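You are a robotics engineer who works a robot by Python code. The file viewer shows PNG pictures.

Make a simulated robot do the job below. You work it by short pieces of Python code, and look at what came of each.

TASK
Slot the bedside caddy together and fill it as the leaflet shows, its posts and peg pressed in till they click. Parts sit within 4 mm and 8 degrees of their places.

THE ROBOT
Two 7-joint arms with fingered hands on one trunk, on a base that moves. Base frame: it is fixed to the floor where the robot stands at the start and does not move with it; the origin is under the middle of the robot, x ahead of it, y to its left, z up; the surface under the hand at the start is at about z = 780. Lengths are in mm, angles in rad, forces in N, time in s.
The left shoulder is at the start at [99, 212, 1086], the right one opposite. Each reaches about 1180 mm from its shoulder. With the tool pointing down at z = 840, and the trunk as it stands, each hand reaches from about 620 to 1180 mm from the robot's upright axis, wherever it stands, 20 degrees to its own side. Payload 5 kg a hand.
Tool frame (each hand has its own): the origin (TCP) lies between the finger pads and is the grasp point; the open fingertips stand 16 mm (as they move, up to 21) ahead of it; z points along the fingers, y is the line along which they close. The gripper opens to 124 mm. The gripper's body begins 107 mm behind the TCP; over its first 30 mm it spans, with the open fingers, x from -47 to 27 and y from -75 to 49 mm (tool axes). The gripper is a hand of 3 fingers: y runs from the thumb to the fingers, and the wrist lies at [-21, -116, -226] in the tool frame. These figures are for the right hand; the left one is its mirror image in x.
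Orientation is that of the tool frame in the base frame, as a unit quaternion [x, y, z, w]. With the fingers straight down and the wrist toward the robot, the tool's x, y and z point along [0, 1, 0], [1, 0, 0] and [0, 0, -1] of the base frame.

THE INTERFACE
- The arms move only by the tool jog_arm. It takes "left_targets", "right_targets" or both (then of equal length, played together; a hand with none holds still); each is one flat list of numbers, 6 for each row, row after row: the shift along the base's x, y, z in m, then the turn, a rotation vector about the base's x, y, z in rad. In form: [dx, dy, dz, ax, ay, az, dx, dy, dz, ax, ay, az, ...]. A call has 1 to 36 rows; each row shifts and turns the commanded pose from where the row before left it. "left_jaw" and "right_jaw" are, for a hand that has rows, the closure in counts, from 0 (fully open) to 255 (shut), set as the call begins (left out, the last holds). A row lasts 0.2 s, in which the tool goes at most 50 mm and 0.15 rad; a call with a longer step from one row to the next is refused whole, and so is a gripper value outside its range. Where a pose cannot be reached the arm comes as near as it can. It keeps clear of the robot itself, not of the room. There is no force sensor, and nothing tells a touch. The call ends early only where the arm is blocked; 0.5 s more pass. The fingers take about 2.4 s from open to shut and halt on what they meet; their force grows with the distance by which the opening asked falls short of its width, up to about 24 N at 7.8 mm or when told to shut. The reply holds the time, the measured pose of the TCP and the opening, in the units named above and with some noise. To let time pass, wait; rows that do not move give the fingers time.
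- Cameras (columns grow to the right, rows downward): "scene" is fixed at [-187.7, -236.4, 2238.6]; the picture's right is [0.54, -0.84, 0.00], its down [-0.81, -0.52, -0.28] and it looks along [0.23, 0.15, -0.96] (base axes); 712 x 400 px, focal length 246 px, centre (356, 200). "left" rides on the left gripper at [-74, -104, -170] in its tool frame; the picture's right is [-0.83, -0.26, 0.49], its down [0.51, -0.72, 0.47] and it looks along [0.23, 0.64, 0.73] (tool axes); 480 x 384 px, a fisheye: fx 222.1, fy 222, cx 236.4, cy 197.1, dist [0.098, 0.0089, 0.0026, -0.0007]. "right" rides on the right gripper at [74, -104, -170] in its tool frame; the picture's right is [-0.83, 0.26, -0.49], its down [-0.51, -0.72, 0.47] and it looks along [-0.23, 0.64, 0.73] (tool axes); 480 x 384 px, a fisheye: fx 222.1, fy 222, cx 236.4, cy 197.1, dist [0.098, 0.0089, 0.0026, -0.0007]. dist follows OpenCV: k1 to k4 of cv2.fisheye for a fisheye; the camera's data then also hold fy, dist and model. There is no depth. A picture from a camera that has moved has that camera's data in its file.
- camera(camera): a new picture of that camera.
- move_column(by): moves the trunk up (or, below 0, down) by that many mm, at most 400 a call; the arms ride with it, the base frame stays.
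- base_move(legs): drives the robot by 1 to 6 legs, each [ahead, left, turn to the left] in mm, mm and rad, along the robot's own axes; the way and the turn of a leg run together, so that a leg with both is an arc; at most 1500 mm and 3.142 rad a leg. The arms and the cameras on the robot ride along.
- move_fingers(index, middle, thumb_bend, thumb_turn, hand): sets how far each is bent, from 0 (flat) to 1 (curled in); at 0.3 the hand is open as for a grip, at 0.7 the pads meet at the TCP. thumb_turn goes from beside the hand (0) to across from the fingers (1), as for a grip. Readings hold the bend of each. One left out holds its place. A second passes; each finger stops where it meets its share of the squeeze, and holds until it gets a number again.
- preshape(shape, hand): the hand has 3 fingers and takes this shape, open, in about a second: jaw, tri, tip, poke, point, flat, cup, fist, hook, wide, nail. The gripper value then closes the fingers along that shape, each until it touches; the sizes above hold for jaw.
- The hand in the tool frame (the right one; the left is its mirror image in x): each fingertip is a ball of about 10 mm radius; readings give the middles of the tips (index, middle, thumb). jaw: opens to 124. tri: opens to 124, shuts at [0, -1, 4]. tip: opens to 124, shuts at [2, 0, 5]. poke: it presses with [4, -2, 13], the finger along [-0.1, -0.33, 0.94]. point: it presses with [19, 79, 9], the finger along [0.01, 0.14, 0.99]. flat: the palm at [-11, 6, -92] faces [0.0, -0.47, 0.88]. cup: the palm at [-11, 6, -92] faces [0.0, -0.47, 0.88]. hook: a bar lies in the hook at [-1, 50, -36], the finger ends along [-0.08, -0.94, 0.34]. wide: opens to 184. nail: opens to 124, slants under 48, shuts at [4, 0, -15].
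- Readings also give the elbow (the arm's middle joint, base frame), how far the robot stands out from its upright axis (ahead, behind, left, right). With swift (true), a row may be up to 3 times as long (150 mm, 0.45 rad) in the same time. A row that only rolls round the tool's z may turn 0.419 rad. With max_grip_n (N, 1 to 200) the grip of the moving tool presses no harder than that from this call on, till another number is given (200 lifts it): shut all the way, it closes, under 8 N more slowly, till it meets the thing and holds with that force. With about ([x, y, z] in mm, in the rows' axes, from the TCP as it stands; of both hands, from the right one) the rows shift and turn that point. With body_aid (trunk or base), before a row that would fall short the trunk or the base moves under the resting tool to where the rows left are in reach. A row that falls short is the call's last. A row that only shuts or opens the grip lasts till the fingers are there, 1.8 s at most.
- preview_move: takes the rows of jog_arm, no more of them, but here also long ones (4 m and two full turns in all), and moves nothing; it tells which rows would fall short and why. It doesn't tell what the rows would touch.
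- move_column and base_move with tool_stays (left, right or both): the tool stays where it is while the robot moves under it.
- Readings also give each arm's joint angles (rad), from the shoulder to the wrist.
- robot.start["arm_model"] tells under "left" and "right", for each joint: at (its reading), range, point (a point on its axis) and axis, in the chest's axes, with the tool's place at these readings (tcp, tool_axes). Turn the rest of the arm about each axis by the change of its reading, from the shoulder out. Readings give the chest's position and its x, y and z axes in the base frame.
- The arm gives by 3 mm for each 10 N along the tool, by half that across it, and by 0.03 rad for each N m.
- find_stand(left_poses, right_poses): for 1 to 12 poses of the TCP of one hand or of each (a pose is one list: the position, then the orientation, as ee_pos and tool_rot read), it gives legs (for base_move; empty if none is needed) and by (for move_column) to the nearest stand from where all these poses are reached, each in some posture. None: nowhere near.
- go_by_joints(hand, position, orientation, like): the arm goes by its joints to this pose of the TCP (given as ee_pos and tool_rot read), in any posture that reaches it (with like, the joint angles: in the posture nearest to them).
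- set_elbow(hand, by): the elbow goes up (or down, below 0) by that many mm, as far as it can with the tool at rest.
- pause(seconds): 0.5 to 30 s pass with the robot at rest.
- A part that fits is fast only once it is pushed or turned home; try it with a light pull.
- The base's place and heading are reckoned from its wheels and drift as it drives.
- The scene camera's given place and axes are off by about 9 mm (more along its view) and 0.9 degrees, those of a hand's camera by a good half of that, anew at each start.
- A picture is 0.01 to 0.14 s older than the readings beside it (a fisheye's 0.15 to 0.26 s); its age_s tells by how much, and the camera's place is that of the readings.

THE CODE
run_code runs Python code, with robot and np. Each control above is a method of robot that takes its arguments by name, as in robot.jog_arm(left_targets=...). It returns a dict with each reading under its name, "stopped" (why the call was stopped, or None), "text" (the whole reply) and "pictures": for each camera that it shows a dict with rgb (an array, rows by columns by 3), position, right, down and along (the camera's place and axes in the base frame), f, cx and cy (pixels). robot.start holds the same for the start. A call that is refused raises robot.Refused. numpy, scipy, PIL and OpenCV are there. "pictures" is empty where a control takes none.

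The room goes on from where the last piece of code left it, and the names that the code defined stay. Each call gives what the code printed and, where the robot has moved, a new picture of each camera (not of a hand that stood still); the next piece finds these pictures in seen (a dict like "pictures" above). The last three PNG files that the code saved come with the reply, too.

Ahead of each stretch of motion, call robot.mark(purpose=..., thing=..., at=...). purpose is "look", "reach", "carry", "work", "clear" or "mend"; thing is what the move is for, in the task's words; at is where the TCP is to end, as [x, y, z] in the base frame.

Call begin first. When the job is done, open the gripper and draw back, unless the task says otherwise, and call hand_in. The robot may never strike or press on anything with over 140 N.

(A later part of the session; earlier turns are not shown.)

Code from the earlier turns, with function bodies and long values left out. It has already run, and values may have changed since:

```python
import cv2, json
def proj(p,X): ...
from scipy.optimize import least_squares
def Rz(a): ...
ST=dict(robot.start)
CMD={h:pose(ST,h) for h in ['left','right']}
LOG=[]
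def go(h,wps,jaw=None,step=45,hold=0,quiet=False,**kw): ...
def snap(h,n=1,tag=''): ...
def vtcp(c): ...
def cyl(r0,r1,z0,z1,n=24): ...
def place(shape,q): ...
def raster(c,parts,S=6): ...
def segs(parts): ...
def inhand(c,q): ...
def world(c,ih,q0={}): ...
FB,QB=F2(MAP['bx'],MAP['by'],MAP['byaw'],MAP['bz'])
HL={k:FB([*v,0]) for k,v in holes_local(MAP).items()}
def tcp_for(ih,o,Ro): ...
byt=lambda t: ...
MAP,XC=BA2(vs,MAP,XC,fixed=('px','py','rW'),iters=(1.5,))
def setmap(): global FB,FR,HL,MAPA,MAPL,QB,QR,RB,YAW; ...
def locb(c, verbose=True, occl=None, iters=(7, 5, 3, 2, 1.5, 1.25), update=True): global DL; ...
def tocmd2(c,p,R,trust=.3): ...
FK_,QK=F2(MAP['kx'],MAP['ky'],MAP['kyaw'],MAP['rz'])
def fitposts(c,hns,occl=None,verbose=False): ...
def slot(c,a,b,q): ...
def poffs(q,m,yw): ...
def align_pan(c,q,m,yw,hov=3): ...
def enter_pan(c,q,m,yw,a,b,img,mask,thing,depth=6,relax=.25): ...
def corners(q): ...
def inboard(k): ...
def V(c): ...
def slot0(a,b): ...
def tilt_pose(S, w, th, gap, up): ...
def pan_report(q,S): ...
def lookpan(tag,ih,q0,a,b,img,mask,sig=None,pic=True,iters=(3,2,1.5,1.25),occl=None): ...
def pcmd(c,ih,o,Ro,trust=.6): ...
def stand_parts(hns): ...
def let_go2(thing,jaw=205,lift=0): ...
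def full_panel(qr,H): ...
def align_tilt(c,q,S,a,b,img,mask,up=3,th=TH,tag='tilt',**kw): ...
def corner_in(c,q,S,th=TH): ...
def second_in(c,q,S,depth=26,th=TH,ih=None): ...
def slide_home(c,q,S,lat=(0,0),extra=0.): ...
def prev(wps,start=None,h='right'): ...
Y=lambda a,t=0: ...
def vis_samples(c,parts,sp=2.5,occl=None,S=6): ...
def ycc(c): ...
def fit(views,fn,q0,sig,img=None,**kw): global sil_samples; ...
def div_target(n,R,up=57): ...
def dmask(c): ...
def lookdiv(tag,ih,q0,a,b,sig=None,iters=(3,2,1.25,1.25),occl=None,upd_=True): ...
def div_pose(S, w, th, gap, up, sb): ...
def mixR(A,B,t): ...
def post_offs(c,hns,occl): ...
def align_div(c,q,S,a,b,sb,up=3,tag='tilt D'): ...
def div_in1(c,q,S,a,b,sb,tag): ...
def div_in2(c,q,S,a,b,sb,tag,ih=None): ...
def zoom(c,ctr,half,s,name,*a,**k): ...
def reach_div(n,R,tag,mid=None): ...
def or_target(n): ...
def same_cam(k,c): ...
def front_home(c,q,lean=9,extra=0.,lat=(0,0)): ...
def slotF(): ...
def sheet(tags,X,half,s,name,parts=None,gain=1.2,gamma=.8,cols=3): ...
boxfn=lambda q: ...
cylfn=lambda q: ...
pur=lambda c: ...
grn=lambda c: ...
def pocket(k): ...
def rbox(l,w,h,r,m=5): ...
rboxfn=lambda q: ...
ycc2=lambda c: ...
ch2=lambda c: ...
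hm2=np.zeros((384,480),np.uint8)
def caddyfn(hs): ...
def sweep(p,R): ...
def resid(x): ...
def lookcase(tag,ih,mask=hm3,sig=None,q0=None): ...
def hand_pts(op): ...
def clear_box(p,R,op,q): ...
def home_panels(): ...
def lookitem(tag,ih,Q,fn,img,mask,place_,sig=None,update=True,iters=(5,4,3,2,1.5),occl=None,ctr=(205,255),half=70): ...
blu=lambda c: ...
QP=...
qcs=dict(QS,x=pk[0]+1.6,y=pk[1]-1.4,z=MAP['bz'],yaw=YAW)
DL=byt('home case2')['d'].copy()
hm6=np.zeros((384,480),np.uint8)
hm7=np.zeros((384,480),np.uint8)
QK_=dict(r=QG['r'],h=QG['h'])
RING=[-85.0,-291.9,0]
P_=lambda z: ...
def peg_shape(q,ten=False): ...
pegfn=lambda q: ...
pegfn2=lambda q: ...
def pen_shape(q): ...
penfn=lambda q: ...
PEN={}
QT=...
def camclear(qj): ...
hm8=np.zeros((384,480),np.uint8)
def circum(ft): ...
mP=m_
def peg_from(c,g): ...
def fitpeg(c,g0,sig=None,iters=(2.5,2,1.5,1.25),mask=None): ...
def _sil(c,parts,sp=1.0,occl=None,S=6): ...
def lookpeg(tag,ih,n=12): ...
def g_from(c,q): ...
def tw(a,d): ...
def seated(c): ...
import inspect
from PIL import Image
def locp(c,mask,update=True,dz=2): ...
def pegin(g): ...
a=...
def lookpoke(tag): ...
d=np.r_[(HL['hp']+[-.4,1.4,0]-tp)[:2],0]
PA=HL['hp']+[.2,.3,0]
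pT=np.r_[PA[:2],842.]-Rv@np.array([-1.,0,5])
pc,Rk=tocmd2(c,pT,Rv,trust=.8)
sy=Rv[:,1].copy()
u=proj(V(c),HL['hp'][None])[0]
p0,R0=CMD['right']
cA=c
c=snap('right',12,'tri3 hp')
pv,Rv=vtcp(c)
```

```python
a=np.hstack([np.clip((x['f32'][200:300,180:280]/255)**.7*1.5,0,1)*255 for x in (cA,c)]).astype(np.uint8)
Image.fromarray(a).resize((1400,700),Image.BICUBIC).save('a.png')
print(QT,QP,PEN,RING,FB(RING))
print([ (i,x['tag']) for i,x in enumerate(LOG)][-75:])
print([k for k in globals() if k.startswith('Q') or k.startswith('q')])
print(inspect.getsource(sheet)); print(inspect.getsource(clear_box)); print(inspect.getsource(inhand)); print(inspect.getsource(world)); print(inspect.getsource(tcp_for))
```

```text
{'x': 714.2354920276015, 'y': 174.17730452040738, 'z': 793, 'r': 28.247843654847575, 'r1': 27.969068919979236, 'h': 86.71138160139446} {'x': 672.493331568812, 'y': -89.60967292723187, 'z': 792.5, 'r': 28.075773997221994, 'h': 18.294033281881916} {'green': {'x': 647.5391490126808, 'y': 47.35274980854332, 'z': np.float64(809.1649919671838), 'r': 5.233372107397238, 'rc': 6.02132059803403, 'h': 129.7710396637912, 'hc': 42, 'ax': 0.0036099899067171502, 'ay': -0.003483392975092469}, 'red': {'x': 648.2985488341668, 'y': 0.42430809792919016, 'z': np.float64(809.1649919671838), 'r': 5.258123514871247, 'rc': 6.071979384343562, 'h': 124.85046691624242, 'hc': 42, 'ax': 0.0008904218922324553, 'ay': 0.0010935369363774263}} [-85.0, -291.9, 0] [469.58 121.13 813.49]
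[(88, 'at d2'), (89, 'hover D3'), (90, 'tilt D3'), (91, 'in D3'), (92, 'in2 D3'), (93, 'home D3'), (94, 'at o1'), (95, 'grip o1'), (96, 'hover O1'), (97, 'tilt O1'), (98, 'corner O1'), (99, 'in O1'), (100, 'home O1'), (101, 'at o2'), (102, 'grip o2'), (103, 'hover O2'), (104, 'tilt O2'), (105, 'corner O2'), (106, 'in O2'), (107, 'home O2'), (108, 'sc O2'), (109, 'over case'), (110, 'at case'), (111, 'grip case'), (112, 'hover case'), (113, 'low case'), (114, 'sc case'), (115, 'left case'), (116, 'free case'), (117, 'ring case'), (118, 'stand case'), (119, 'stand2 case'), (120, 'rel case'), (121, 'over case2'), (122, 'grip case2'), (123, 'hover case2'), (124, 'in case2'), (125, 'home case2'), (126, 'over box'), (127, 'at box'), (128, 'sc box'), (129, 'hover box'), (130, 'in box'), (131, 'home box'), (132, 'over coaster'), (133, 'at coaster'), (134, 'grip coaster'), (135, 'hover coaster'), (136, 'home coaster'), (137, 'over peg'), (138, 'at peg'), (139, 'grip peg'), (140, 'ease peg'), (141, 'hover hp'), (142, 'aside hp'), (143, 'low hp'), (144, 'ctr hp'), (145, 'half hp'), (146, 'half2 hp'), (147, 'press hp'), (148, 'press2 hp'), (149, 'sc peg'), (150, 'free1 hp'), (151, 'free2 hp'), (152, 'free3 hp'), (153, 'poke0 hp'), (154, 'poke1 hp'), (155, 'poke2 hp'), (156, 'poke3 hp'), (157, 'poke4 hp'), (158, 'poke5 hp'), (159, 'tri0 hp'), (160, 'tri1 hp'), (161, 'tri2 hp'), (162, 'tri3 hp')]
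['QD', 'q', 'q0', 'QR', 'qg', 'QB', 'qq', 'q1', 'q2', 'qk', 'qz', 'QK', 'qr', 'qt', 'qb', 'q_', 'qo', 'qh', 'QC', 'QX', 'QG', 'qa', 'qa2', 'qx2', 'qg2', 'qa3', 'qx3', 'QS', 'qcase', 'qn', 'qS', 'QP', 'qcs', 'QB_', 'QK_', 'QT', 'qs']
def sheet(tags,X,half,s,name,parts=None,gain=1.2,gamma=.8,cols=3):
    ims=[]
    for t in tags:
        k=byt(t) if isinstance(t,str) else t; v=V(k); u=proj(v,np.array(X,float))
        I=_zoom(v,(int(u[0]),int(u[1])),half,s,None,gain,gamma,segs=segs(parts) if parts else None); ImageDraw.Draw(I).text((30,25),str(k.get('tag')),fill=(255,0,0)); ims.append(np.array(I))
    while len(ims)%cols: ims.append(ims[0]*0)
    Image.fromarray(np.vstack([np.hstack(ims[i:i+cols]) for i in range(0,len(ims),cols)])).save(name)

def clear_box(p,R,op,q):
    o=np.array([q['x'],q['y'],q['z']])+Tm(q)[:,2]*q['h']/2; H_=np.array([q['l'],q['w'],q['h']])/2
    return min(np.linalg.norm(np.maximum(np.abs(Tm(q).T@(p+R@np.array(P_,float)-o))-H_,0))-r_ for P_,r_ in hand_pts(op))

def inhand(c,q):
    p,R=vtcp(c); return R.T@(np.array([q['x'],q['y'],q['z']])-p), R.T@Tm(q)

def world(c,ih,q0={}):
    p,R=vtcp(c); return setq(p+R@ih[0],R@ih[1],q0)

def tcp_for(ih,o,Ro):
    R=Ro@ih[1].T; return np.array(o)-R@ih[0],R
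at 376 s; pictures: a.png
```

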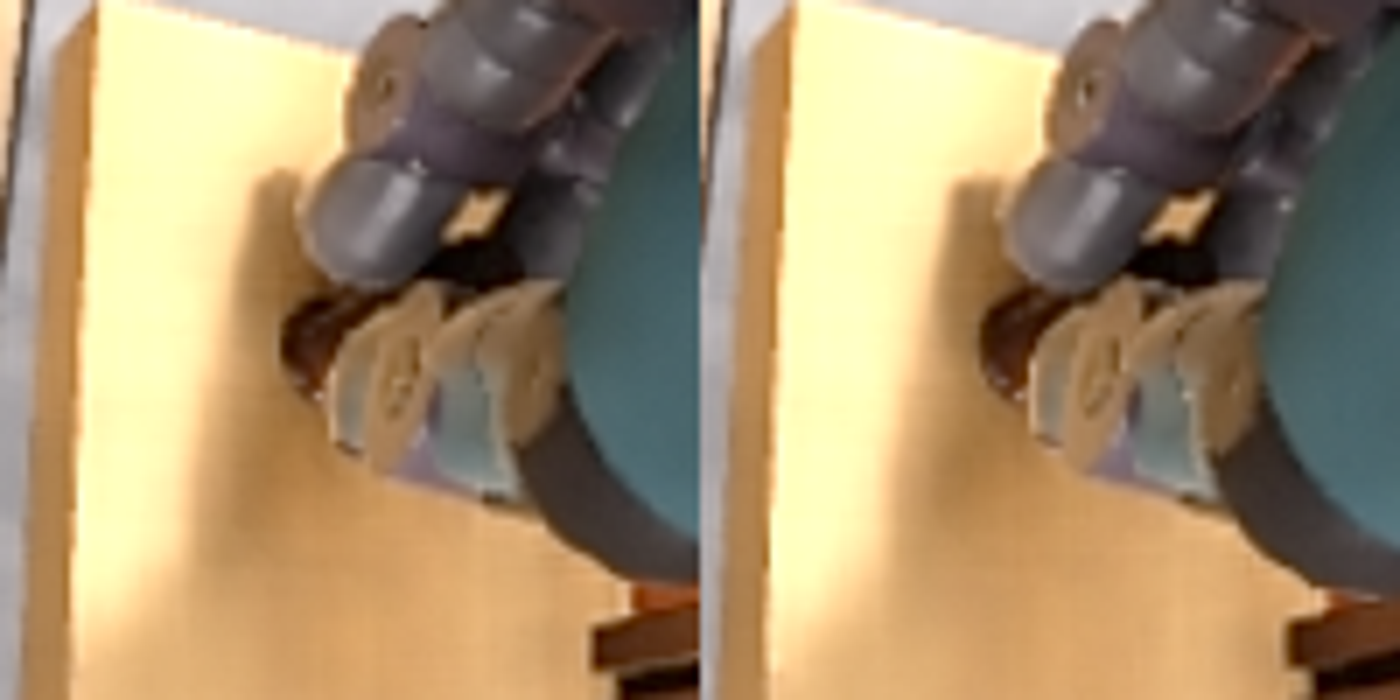

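```python
sheet(['over peg','at peg','over box','at box','over coaster','hover coaster'],[714,174,836],60,4.5,'a.png',gain=1.3)
sheet(['over coaster','at coaster'],[QK['x'],QK['y'],805],50,5.5,'b.png',gain=1.3,cols=2)
sheet(['home coaster','over peg','at peg'],FB(RING)+[0,0,10],50,5.5,'c.png',gain=1.3)
print(QK,QK_,qcs)
```

```text
Traceback (most recent call last):
  File "code212", line 1, in <module>
    sheet(['over peg','at peg','over box','at box','over coaster','hover coaster'],[714,174,836],60,4.5,'a.png',gain=1.3)
    ~~~~~^^^^^^^^^^^^^^^^^^^^^^^^^^^^^^^^^^^^^^^^^^^^^^^^^^^^^^^^^^^^^^^^^^^^^^^^^^^^^^^^^^^^^^^^^^^^^^^^^^^^^^^^^^^^^^^^
  File "code127", line 4, in sheet
    k=byt(t) if isinstance(t,str) else t; v=V(k); u=proj(v,np.array(X,float))
                                            ~^^^
  File "code73", line 11, in V
    return _V(c)
  File "code19", line 47, in V
    def V(c): return corr2(c,XC,c['d'])
                                ~^^^^^
KeyError: 'd'
at 376 s; pictures: none, as the robot has not moved
```

```python
for x in LOG:
    if 'd' not in x and x['h']=='right': x['d']=np.zeros(6); print('plain',x['tag'])
sheet(['over peg','at peg','over box','at box','over coaster','hover coaster'],[714,174,836],60,4.5,'a.png',gain=1.3)
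sheet(['over coaster','at coaster'],[QK['x'],QK['y'],805],50,5.5,'b.png',gain=1.3,cols=2)
sheet(['home coaster','over peg','at peg'],FB(RING)+[0,0,10],50,5.5,'c.png',gain=1.3)
print(QK,QK_,qcs)
```

```text
plain start
plain at box
Traceback (most recent call last):
  File "code213", line 4, in <module>
    sheet(['over coaster','at coaster'],[QK['x'],QK['y'],805],50,5.5,'b.png',gain=1.3,cols=2)
                                         ~~^^^^^
IndexError: only integers, slices (`:`), ellipsis (`...`), numpy.newaxis (`None`) and integer or boolean arrays are valid indices
at 376 s; pictures: a.png
```

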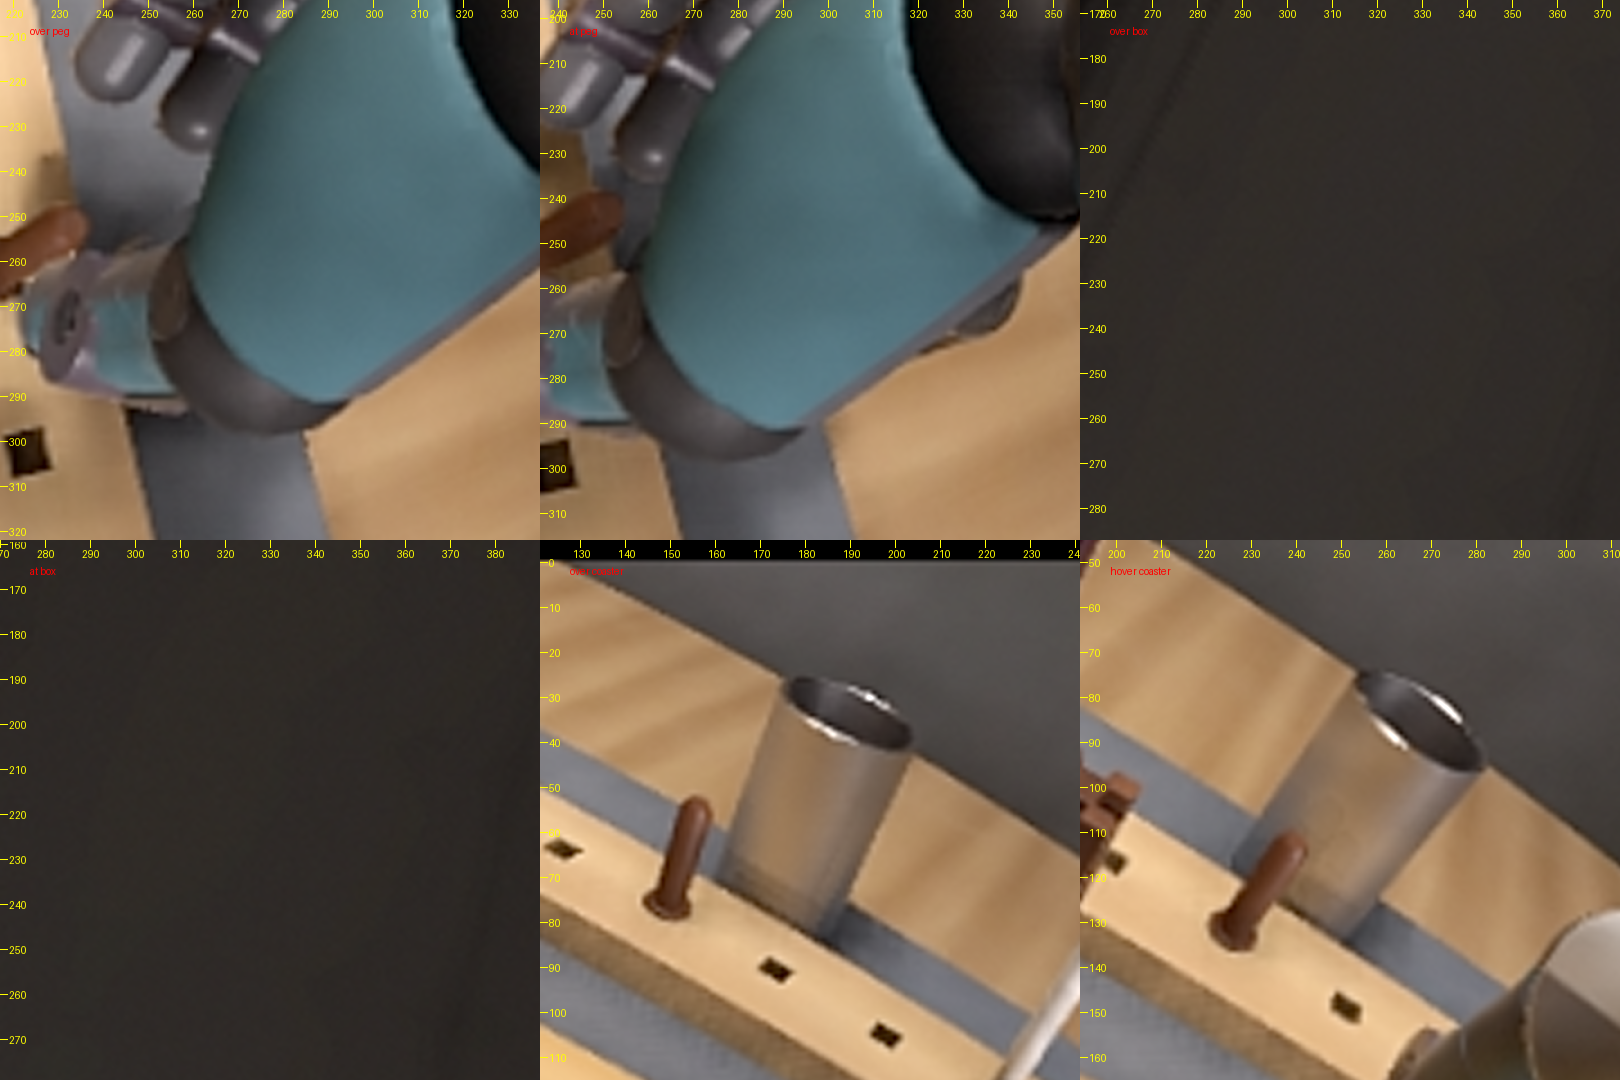

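```python
for k in ('QG','QK_','qcs','QC','QX'): print(k,globals()[k])
cc=byt('at coaster'); X=vtcp(cc)[0]; print(X)
sheet(['over coaster','at coaster'],[X[0],X[1],803],50,7,'b.png',gain=1.5,cols=2)
sheet(['home coaster','over peg','at peg'],FB(RING)+[0,0,10],50,5.5,'c.png',gain=1.5)
```

```text
QG {'x': 430.1, 'y': -35.0, 'z': 793.3, 'r': 43.9, 'h': 20.2}
QK_ {'r': 43.9, 'h': 20.2}
qcs {'l': 35.72239656498094, 'w': 57.505991537958884, 'h': 152.32276180942617, 'r': 6, 'x': np.float64(500.5309236601092), 'y': np.float64(270.30779926041964), 'z': np.float64(813.4893180507391), 'yaw': np.float64(0.06019799148537193)}
QC {'x': 467.53722098836744, 'y': -154.56841264122892, 'z': 793.004043052434, 'yaw': 0.03060853084475483, 'l': 148.24975469876108, 'w': 55.539091117588164, 'h': 32.9899591863232, 'r': 2.1926311898208737}
QX {'x': 579.8860627251586, 'y': -30.01778524257063, 'z': 792.3854561989663, 'yaw': 0.23497245936857308, 'l': 58.55360640034092, 'w': 33.78719031982119, 'h': 103.5603130549973, 'r': 1.5}
[432.52 -33.59 810.8 ]
at 376 s; pictures: b.png, c.png
```

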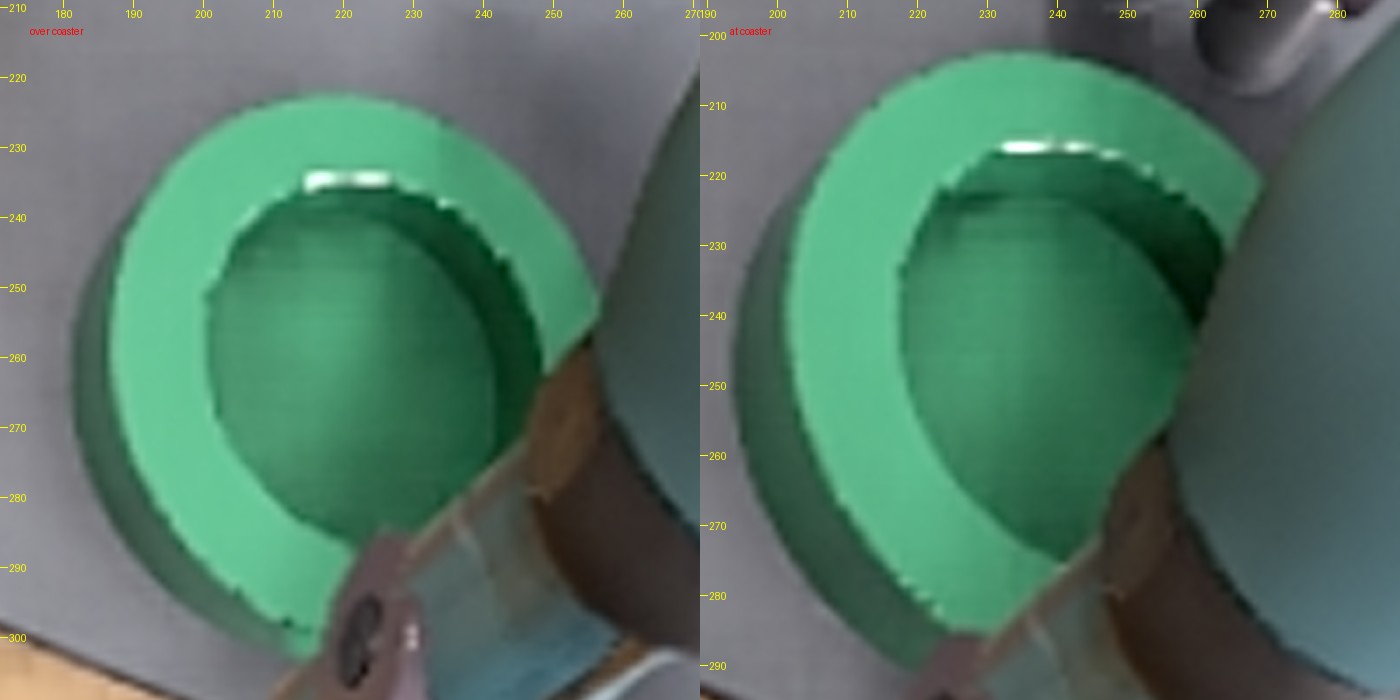

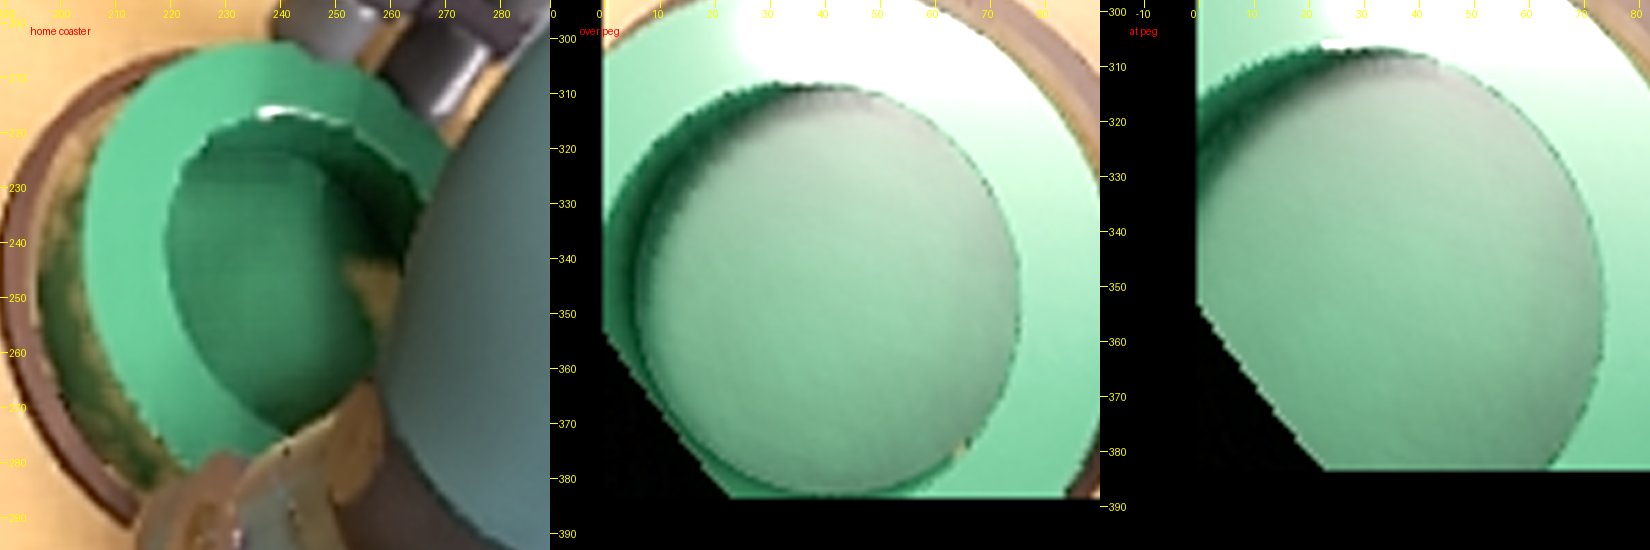

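```python
from scipy.ndimage import map_coordinates, gaussian_filter
def ringfit(c,ctr,r,z,ang=(0,360),rng=4,sign=0,img=None,mask=None,fixr=False,show=None):
    v=V(c); I=gaussian_filter((img or (lambda f:f.mean(2)))(c['f32']),.5); x=np.array([ctr[0],ctr[1],r],float)
    for it,rg in enumerate((rng,rng*.6,1.5)):
        P=[]
        for a in np.radians(np.arange(ang[0],ang[1],3.)):
            e=np.array([np.cos(a),np.sin(a)]); s=np.arange(-rg,rg+.01,.1); W=np.c_[x[:2]+np.outer(x[2]+s,e),np.full(len(s),z)]; u=proj(v,W)
            if u.min()<2 or u[:,0].max()>477 or u[:,1].max()>381: continue
            if mask is not None and mask[u[:,1].astype(int),u[:,0].astype(int)].any(): continue
            g=np.gradient(map_coordinates(I,[u[:,1],u[:,0]],order=3)); g=np.abs(g) if sign==0 else g*sign; k=np.argmax(g)
            if 0<k<len(s)-1 and g[k]>.25: P.append(W[k,:2])
        P=np.array(P); f=lambda y:np.r_[np.linalg.norm(P-y[:2],axis=1)-y[2],(y[2]-r)*(100 if fixr else 0)]
        x=least_squares(f,x,loss='cauchy',f_scale=.25).x
    print(' ring',x,'n',len(P),'med',round(np.median(np.abs(f(x))),2)); return x
for t in ('over coaster','at coaster'):
    cc=byt(t); o=ringfit(cc,[430.1,-35],43.9,813.5,ang=(-60,100),mask=hm6); i=ringfit(cc,[430.1,-35],29,813.5,sign=1,mask=hm6)
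cc=byt('over coaster')
for dep in (10,12,14,16): print(dep,end=''); ringfit(cc,[430.1,-35],29,813.5-dep,ang=(-70,50),sign=-1,mask=hm6,rng=5)
for t in ('home coaster','over peg'):
    cc=byt(t); i=ringfit(cc,[468,120],29,833.7,sign=1,mask=hm6 if t[0]=='h' else None); print(cc.get('board'))
print(MAP['bx'],MAP['by'],MAP['byaw'])
```

```text
ring [430.06 -35.08  43.85] n 47 med 0.18
 ring [429.81 -35.16  29.4 ] n 94 med 0.23
 ring [430.51 -35.11  43.63] n 29 med 0.11
 ring [430.01 -35.2   29.47] n 71 med 0.21
10 ring [428.54 -33.67  27.66] n 33 med 0.15
12 ring [429.32 -34.3   28.03] n 34 med 0.15
14 ring [430.9  -35.39  27.5 ] n 33 med 0.12
16 ring [431.21 -35.72  28.39] n 32 med 0.13
 ring [468.94 118.39  29.63] n 70 med 0.2
None
 ring [469.19 119.21  30.06] n 68 med 0.1
None
536.9197081464483 417.6012997288982 0.06000643869005131
at 376 s; pictures: none, as the robot has not moved
```

```python
p0,R0=CMD['right']; cb=byt('tri1 hp')
RT=Y(20,0); PT=np.array([QT['x'],QT['y'],855.])
def cm(p,R,c=cb): return tocmd2(c,p,R,trust=0)
W=[(p0+[0,0,-2],R0),(p0+[0,0,-2],R0),(p0+[0,0,40],R0,14),cm([418,342,1000],Y(66)),cm([520,280,1015],Y(48)),cm([645,205,990],Y(28)),cm([710,176,925],RT),cm(PT+[0,0,45],RT)+(25,),cm(PT,RT)+(15,)]
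print(prev([(w[0],w[1]) for w in W]))
robot.mark(purpose='clear',thing='peg',at=[409.,355.,888.])
go('right',W[:3],jaw=150,quiet=True,max_grip_n=200)
robot.mark(purpose='reach',thing='tumbler',at=[float(x) for x in PT])
go('right',W[3:],jaw=80,hold=1,quiet=True); print(ST['right_fingertips'],ST['right_opening'],ST['right_joint angles'])
c=snap('right',8,'at tumbler'); c['cmd']=CMD['right']; c['d']=DL.copy()
c['mask']=np.maximum(hm7,cv2.dilate(raster(V(c),cylfn(QT),1),np.ones((11,11),np.uint8))); locb(c,update=False)
zoom(V(c),(230,250),70,7.5,'a.png',1.4,.7,segs=segs(cylfn(QT)))
```

```text
['every row is in reach']
[[12.6, 51.6, 4.8], [-12.1, 51.7, 5.5], [0.7, -53.0, 4.4]] 84.8 [1.976, 0.696, -1.196, 1.332, 1.197, -1.121, 0.258]
loc board 16/16 rest 176/231 TCP [718.49 173.84 855.2 ] rot [ 0.9   1.15 20.35] | -cmd [ 3.86 -0.24 -0.1 ] | board moved [0.78 0.03] 0.22 sd [0.07 0.2 ]
at 381 s; pictures: scene, right, a.png
```

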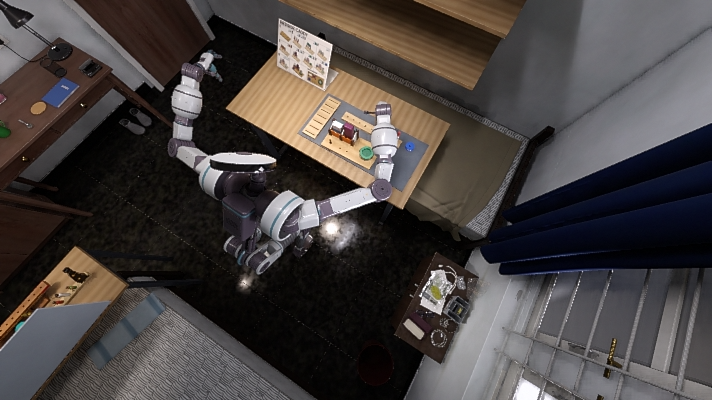

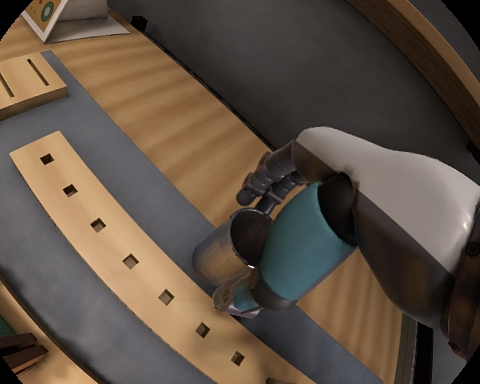

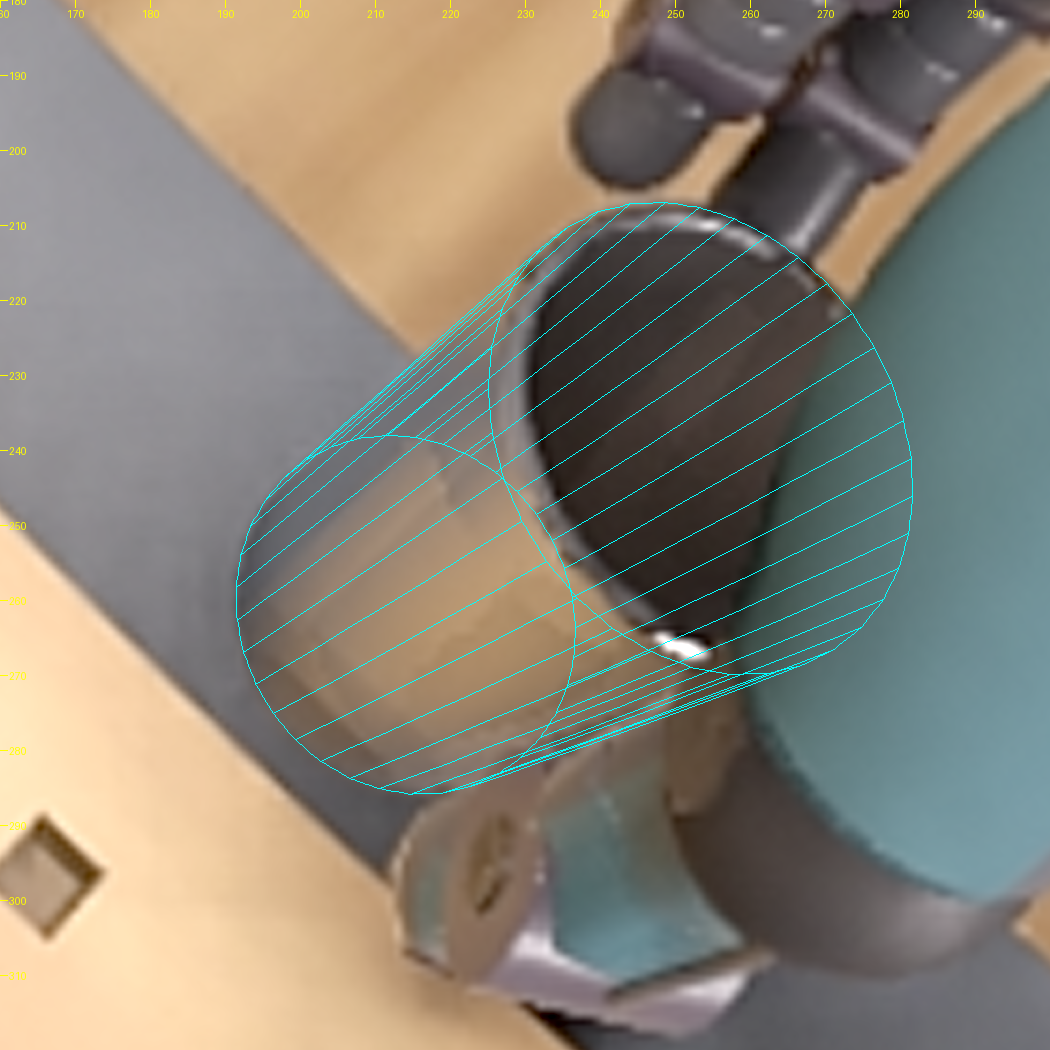

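```python
c['mask']=hm7
q=fit([c],cylfn,dict(QT,ax=0,ay=0),dict(x=3,y=3,r=.5,r1=.5,h=2),img=ycc2,thr=3,iters=(3,2,1.5,1.25),mask=cv2.dilate(hm7,np.ones((3,3),np.uint8)))
pv,Rv=vtcp(c); o=Rv.T@(np.array([q['x'],q['y'],851])-pv); print(o)
d=Rv@np.r_[o[:2]-[0.3,-1.],0]; d[2]=0; p0,R0=CMD['right']
robot.mark(purpose='reach',thing='tumbler',at=[float(x) for x in pv+d])
go('right',[(p0+d,R0)],jaw=255,hold=5,quiet=True,max_grip_n=20); print(ST['right_fingertips'],ST['right_opening'])
c=snap('right',8,'grip tumbler'); c['cmd']=CMD['right']; c['d']=DL.copy()
c['mask']=np.maximum(hm2,cv2.dilate(raster(V(c),cylfn(QT),1),np.ones((11,11),np.uint8))); locb(c,update=False); c['mask']=hm2
QT2=dict(q); q=fit([c],cylfn,QT2,dict(x=3,y=3,ax=.03,ay=.03),img=ycc2,thr=3,iters=(3,2,1.5,1.25),mask=hm2); ih=inhand(c,q); print(ih)
zoom(V(c),(230,250),70,7.5,'a.png',1.4,.7,segs=segs(cylfn(q)))
```

```text
x=713.57(0.16) y=174.72(0.13) r=27.57(0.14) r1=27.19(0.13) h=88.11(0.48) | n [249] med [0.12]
[ 2.46 -4.24  4.32]
[[12.0, 31.2, 5.4], [-13.1, 31.9, 5.4], [0.3, -39.0, 4.1]] 48.0
loc board 17/19 rest 168/234 TCP [715.76 174.96 851.93] rot [ 0.84  1.15 20.37] | -cmd [ 4.91 -0.01 -3.37] | board moved [ 0.91 -1.87] 0.22 sd [0.08 0.2 ]
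x=712.87(0.25) y=174.61(0.05) ax=0.17(0.11) ay=-0.33(1.44) | n [188] med [0.12]
(array([-0.39, -1.83, 58.97]), array([[-0.35,  0.94,  0.02],
       [ 0.94,  0.35, -0.02],
       [-0.03,  0.01, -1.  ]]))
at 383 s; pictures: scene, right, a.png
```

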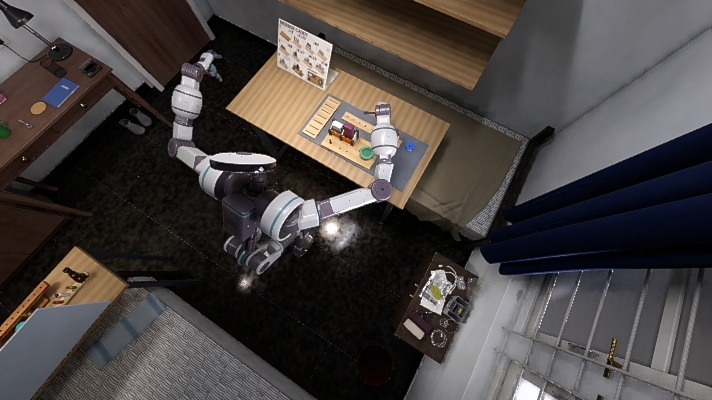

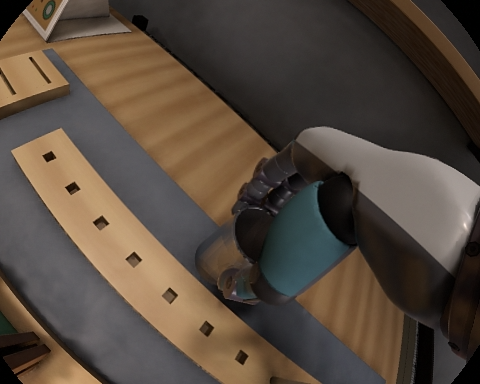

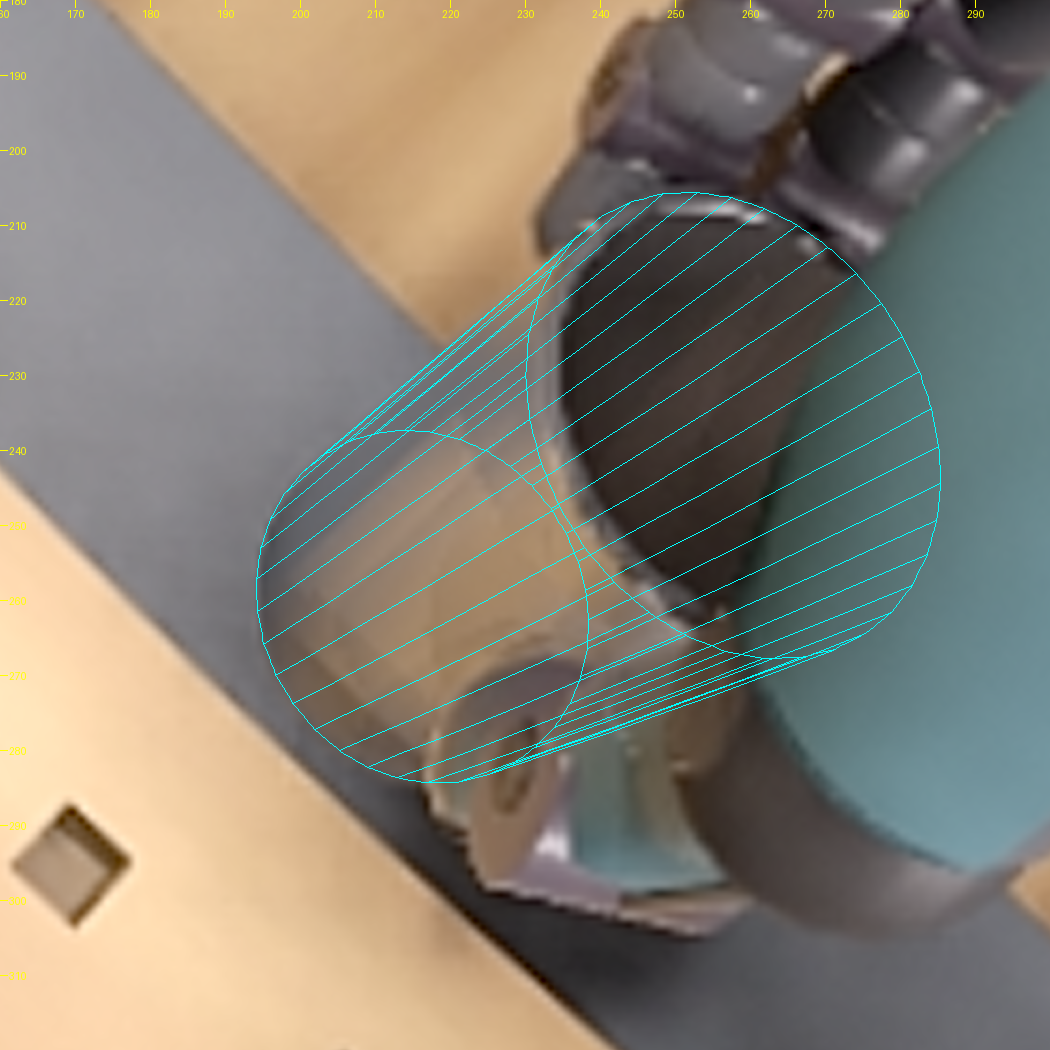

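```python
CO=np.array([469.1,119.2,833.7]); p0,R0=CMD['right']; QTh=dict(q)
Ro=Rz(0); pc,Rk=pcmd(c,ih,CO+[0,0,8],Ro,trust=.4)
W=[(p0+[0,0,25],R0,13),(p0+[-12,-4,62],R0,25),(np.array([560,135,925.]),Rk),(pc+[8,1,14],Rk,35),(pc,Rk,9)]
print(prev([(w[0],w[1]) for w in W]))
robot.mark(purpose='carry',thing='tumbler',at=[469.,119.,879.])
go('right',W,hold=2,quiet=True); print(ST['right_fingertips'],ST['right_opening'],ST['right_joint angles'])
def looktum(tag,ih,sig=None):
    c=snap('right',8,tag); c['cmd']=CMD['right']; c['d']=DL.copy(); q0=world(c,ih,QTh); mt=cv2.dilate(raster(V(c),cylfn(q0),1),np.ones((7,7),np.uint8))
    c['mask']=np.maximum(hm2,mt); locb(c,iters=(4,3,2,1.5,1.25)); c['mask']=hm2
    q=fit([c],cylfn,world(c,ih,QTh),sig or dict(x=2,y=2,z=.5,ax=.02,ay=.02),img=ycc2,thr=3,iters=(3,2,1.5,1.25),mask=hm2)
    mt=np.maximum(hm2,cv2.dilate(raster(V(c),cylfn(q),1),np.ones((3,3),np.uint8)))
    print('in hand',inhand(c,q)[0],'bottom',[round(q[k],1) for k in 'xyz'])
    return c,q,mt
c,q,mt=looktum('hover tumbler',ih)
o=ringfit(c,CO,43.8,833.7,ang=(-20,110),mask=mt,fixr=True); 
circ=lambda ctr,r,z:place([cyl(r,r,0,.01,48)],dict(x=ctr[0],y=ctr[1],z=z))
zoom(V(c),(220,262),60,9,'a.png',1.4,.7,segs=segs(circ(CO,43.8,833.7)+circ(CO,29.4,833.7)+circ([q['x'],q['y']],q['r'],q['z']))); zoom(V(c),(220,262),60,9,'b.png',1.4,.7)
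```

```text
['every row is in reach']
[[13.5, 29.8, 4.8], [-12.2, 31.5, 5.0], [1.6, -35.8, 3.7]] 45.0 [1.915, 1.173, -1.134, 2.054, 1.244, -1.208, 0.539]
loc board 99/110 rest 132/184 TCP [471.66 120.03 900.37] rot [ 0.67  0.22 20.11] | -cmd [ 1.05  0.36 -1.77] | board moved [-0.87 -0.23] -0.01 sd [0.06 0.13]
x=468.80(0.25) y=120.82(0.06) z=841.85(0.46) ax=0.50(0.10) ay=-0.36(1.05) | n [211] med [0.14]
in hand [ 1.01 -2.31 58.55] bottom [468.8, 120.8, 841.8]
 ring [463.42 125.02  43.8 ] n 20 med 0.23
at 386 s; pictures: scene, right, a.png, b.png
```

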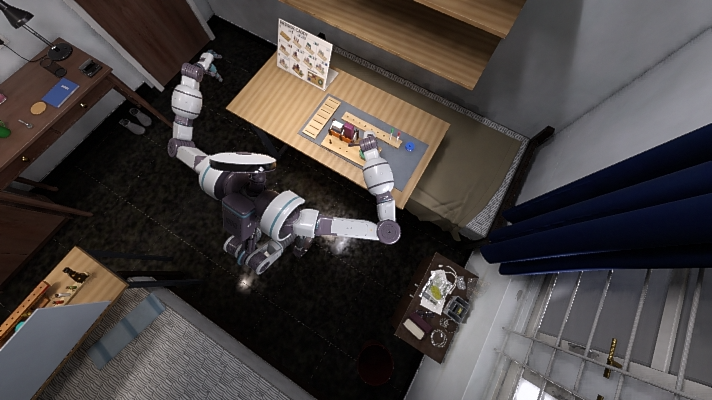

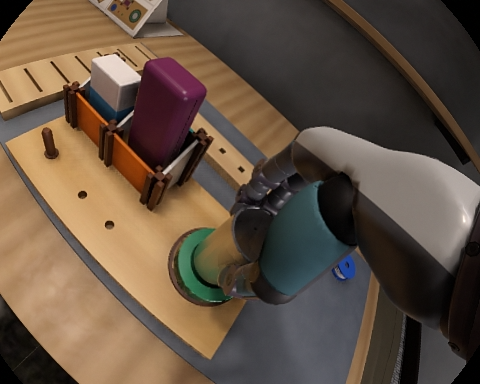

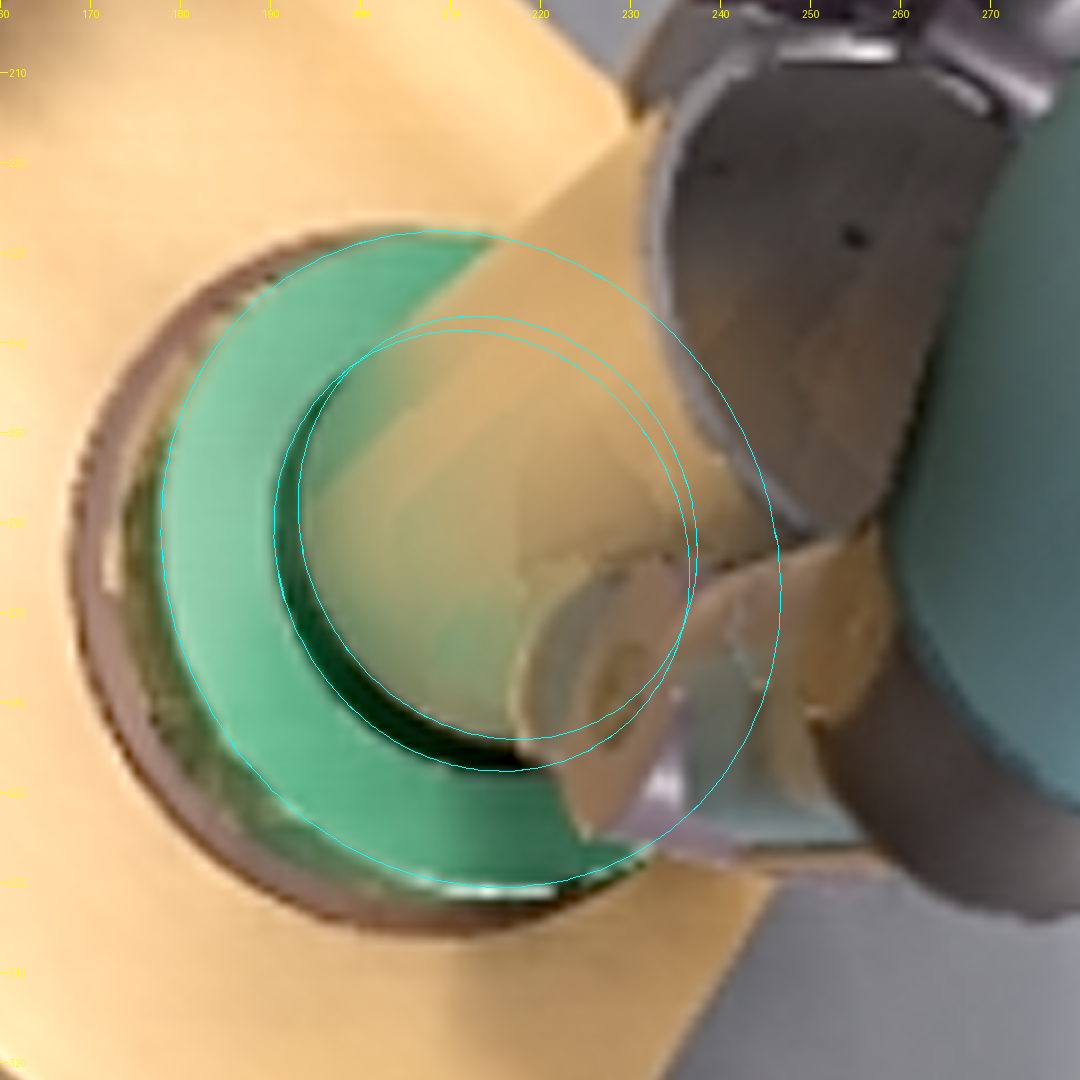

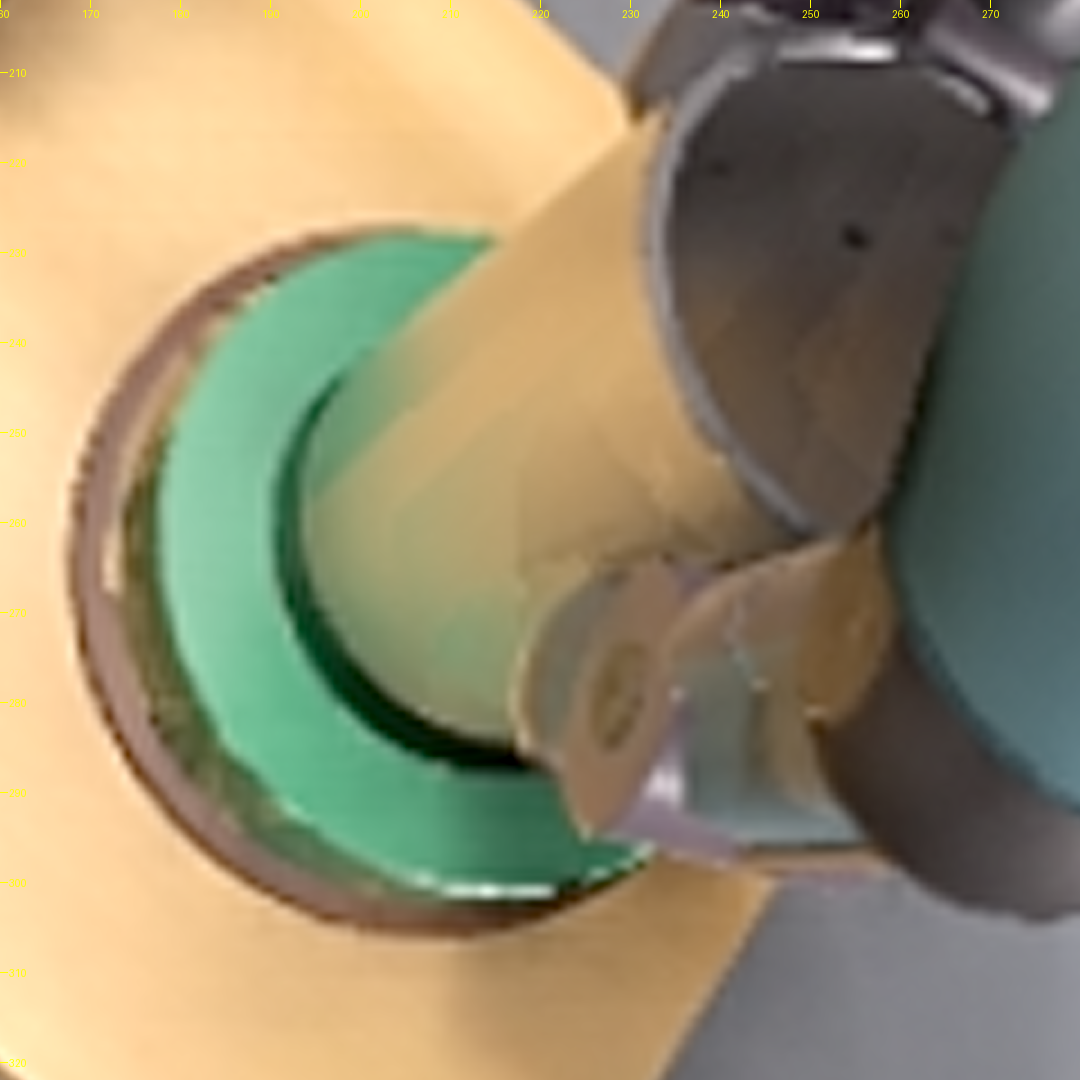

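```python
p0,R0=CMD['right']; ih=inhand(c,q); d=np.array([469.1-q['x'],119.2-q['y'],0])
robot.mark(purpose='carry',thing='tumbler',at=[472.,118.5,879.])
go('right',[(p0+d+[0,0,-3],R0),(p0+d+[0,0,-12],R0,3)],hold=1,quiet=True)
c,q,mt=looktum('in tumbler',ih); print(ST['right_fingertips'])
zoom(V(c),(220,262),60,9,'a.png',1.4,.7,segs=segs(circ(CO,43.8,833.7)+circ(CO,29.4,833.7)))
```

```text
loc board 98/106 rest 116/168 TCP [471.83 117.93 889.54] rot [ 0.7   0.35 20.12] | -cmd [ 0.92 -0.11 -0.59] | board moved [ 0.  -0.1] 0.0 sd [0.06 0.16]
Traceback (most recent call last):
  File "code34", line 25, in locb
    o2=Rz(x[8])@(o-ctr)+ctr+[x[6],x[7],0]; MAP.update(bx=o2[0],by=o2[1],byaw=MAP['byaw']+x[8]); setmap(); c['board']=(MAP['bx'],MAP['by'],MAP['byaw'])
                                                                                                ~~~~~~^^
  File "code31", line 6, in setmap
    E=mapedges(MAP); MAPA=np.concatenate(list(E.values())); MAPL=np.concatenate([[k]*len(v) for k,v in E.items()])
  File "code48", line 8, in mapedges
    E=_mapedges(M); F,Q=F2(M['rx'],M['ry'],M['ryaw'],M['rz'])
  File "code18", line 47, in mapedges
    E['p1']=circ(F,Q,M['p1x'],M['p1y'],M['pr'],-1,8);E['p2']=circ(F,Q,M['p2x'],M['p2y'],M['pr'],-1,8)
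            ~~~~^^^^^^^^^^^^^^^^^^^^^^^^^^^^^^^^^^^^
TypeError: <lambda>() takes 3 positional arguments but 7 were given
at 387 s; pictures: scene, right
```

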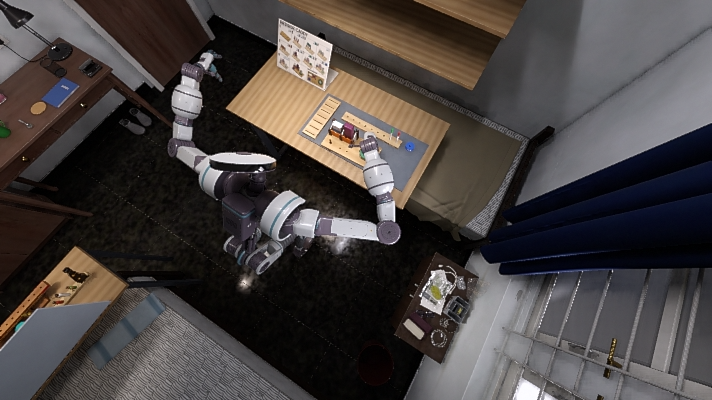

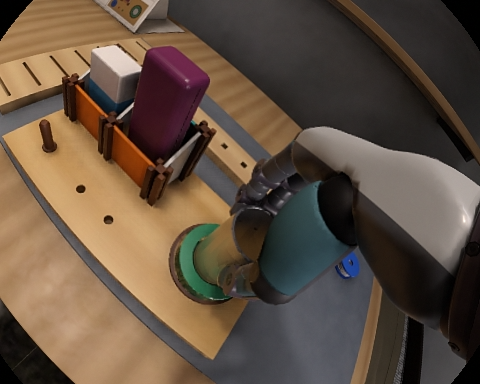

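```python
import linecache
disc=circ
src=''.join(linecache.getlines('code18'))
i=src.index('def circ('); exec(src[i:src.index('def holes_local')]); setmap()
c,q,mt=looktum('in tumbler',ih); print(ST['right_fingertips'])
zoom(V(c),(220,262),60,9,'a.png',1.4,.7,segs=segs(disc(CO,43.8,833.7)+disc(CO,29.4,833.7)))
```

```text
loc board 98/105 rest 115/168 TCP [471.82 117.93 889.54] rot [ 0.7   0.34 20.12] | -cmd [ 0.91 -0.12 -0.6 ] | board moved [-0. -0.] -0.0 sd [0.06 0.16]
x=467.16(0.28) y=119.63(0.08) z=831.32(0.48) ax=1.23(0.13) ay=1.16(1.08) | n [191] med [0.16]
in hand [ 2.45 -3.58 58.27] bottom [467.2, 119.6, 831.3]
[[13.5, 29.8, 4.8], [-12.2, 31.5, 5.0], [1.6, -35.8, 3.7]]
at 387 s; pictures: a.png
```

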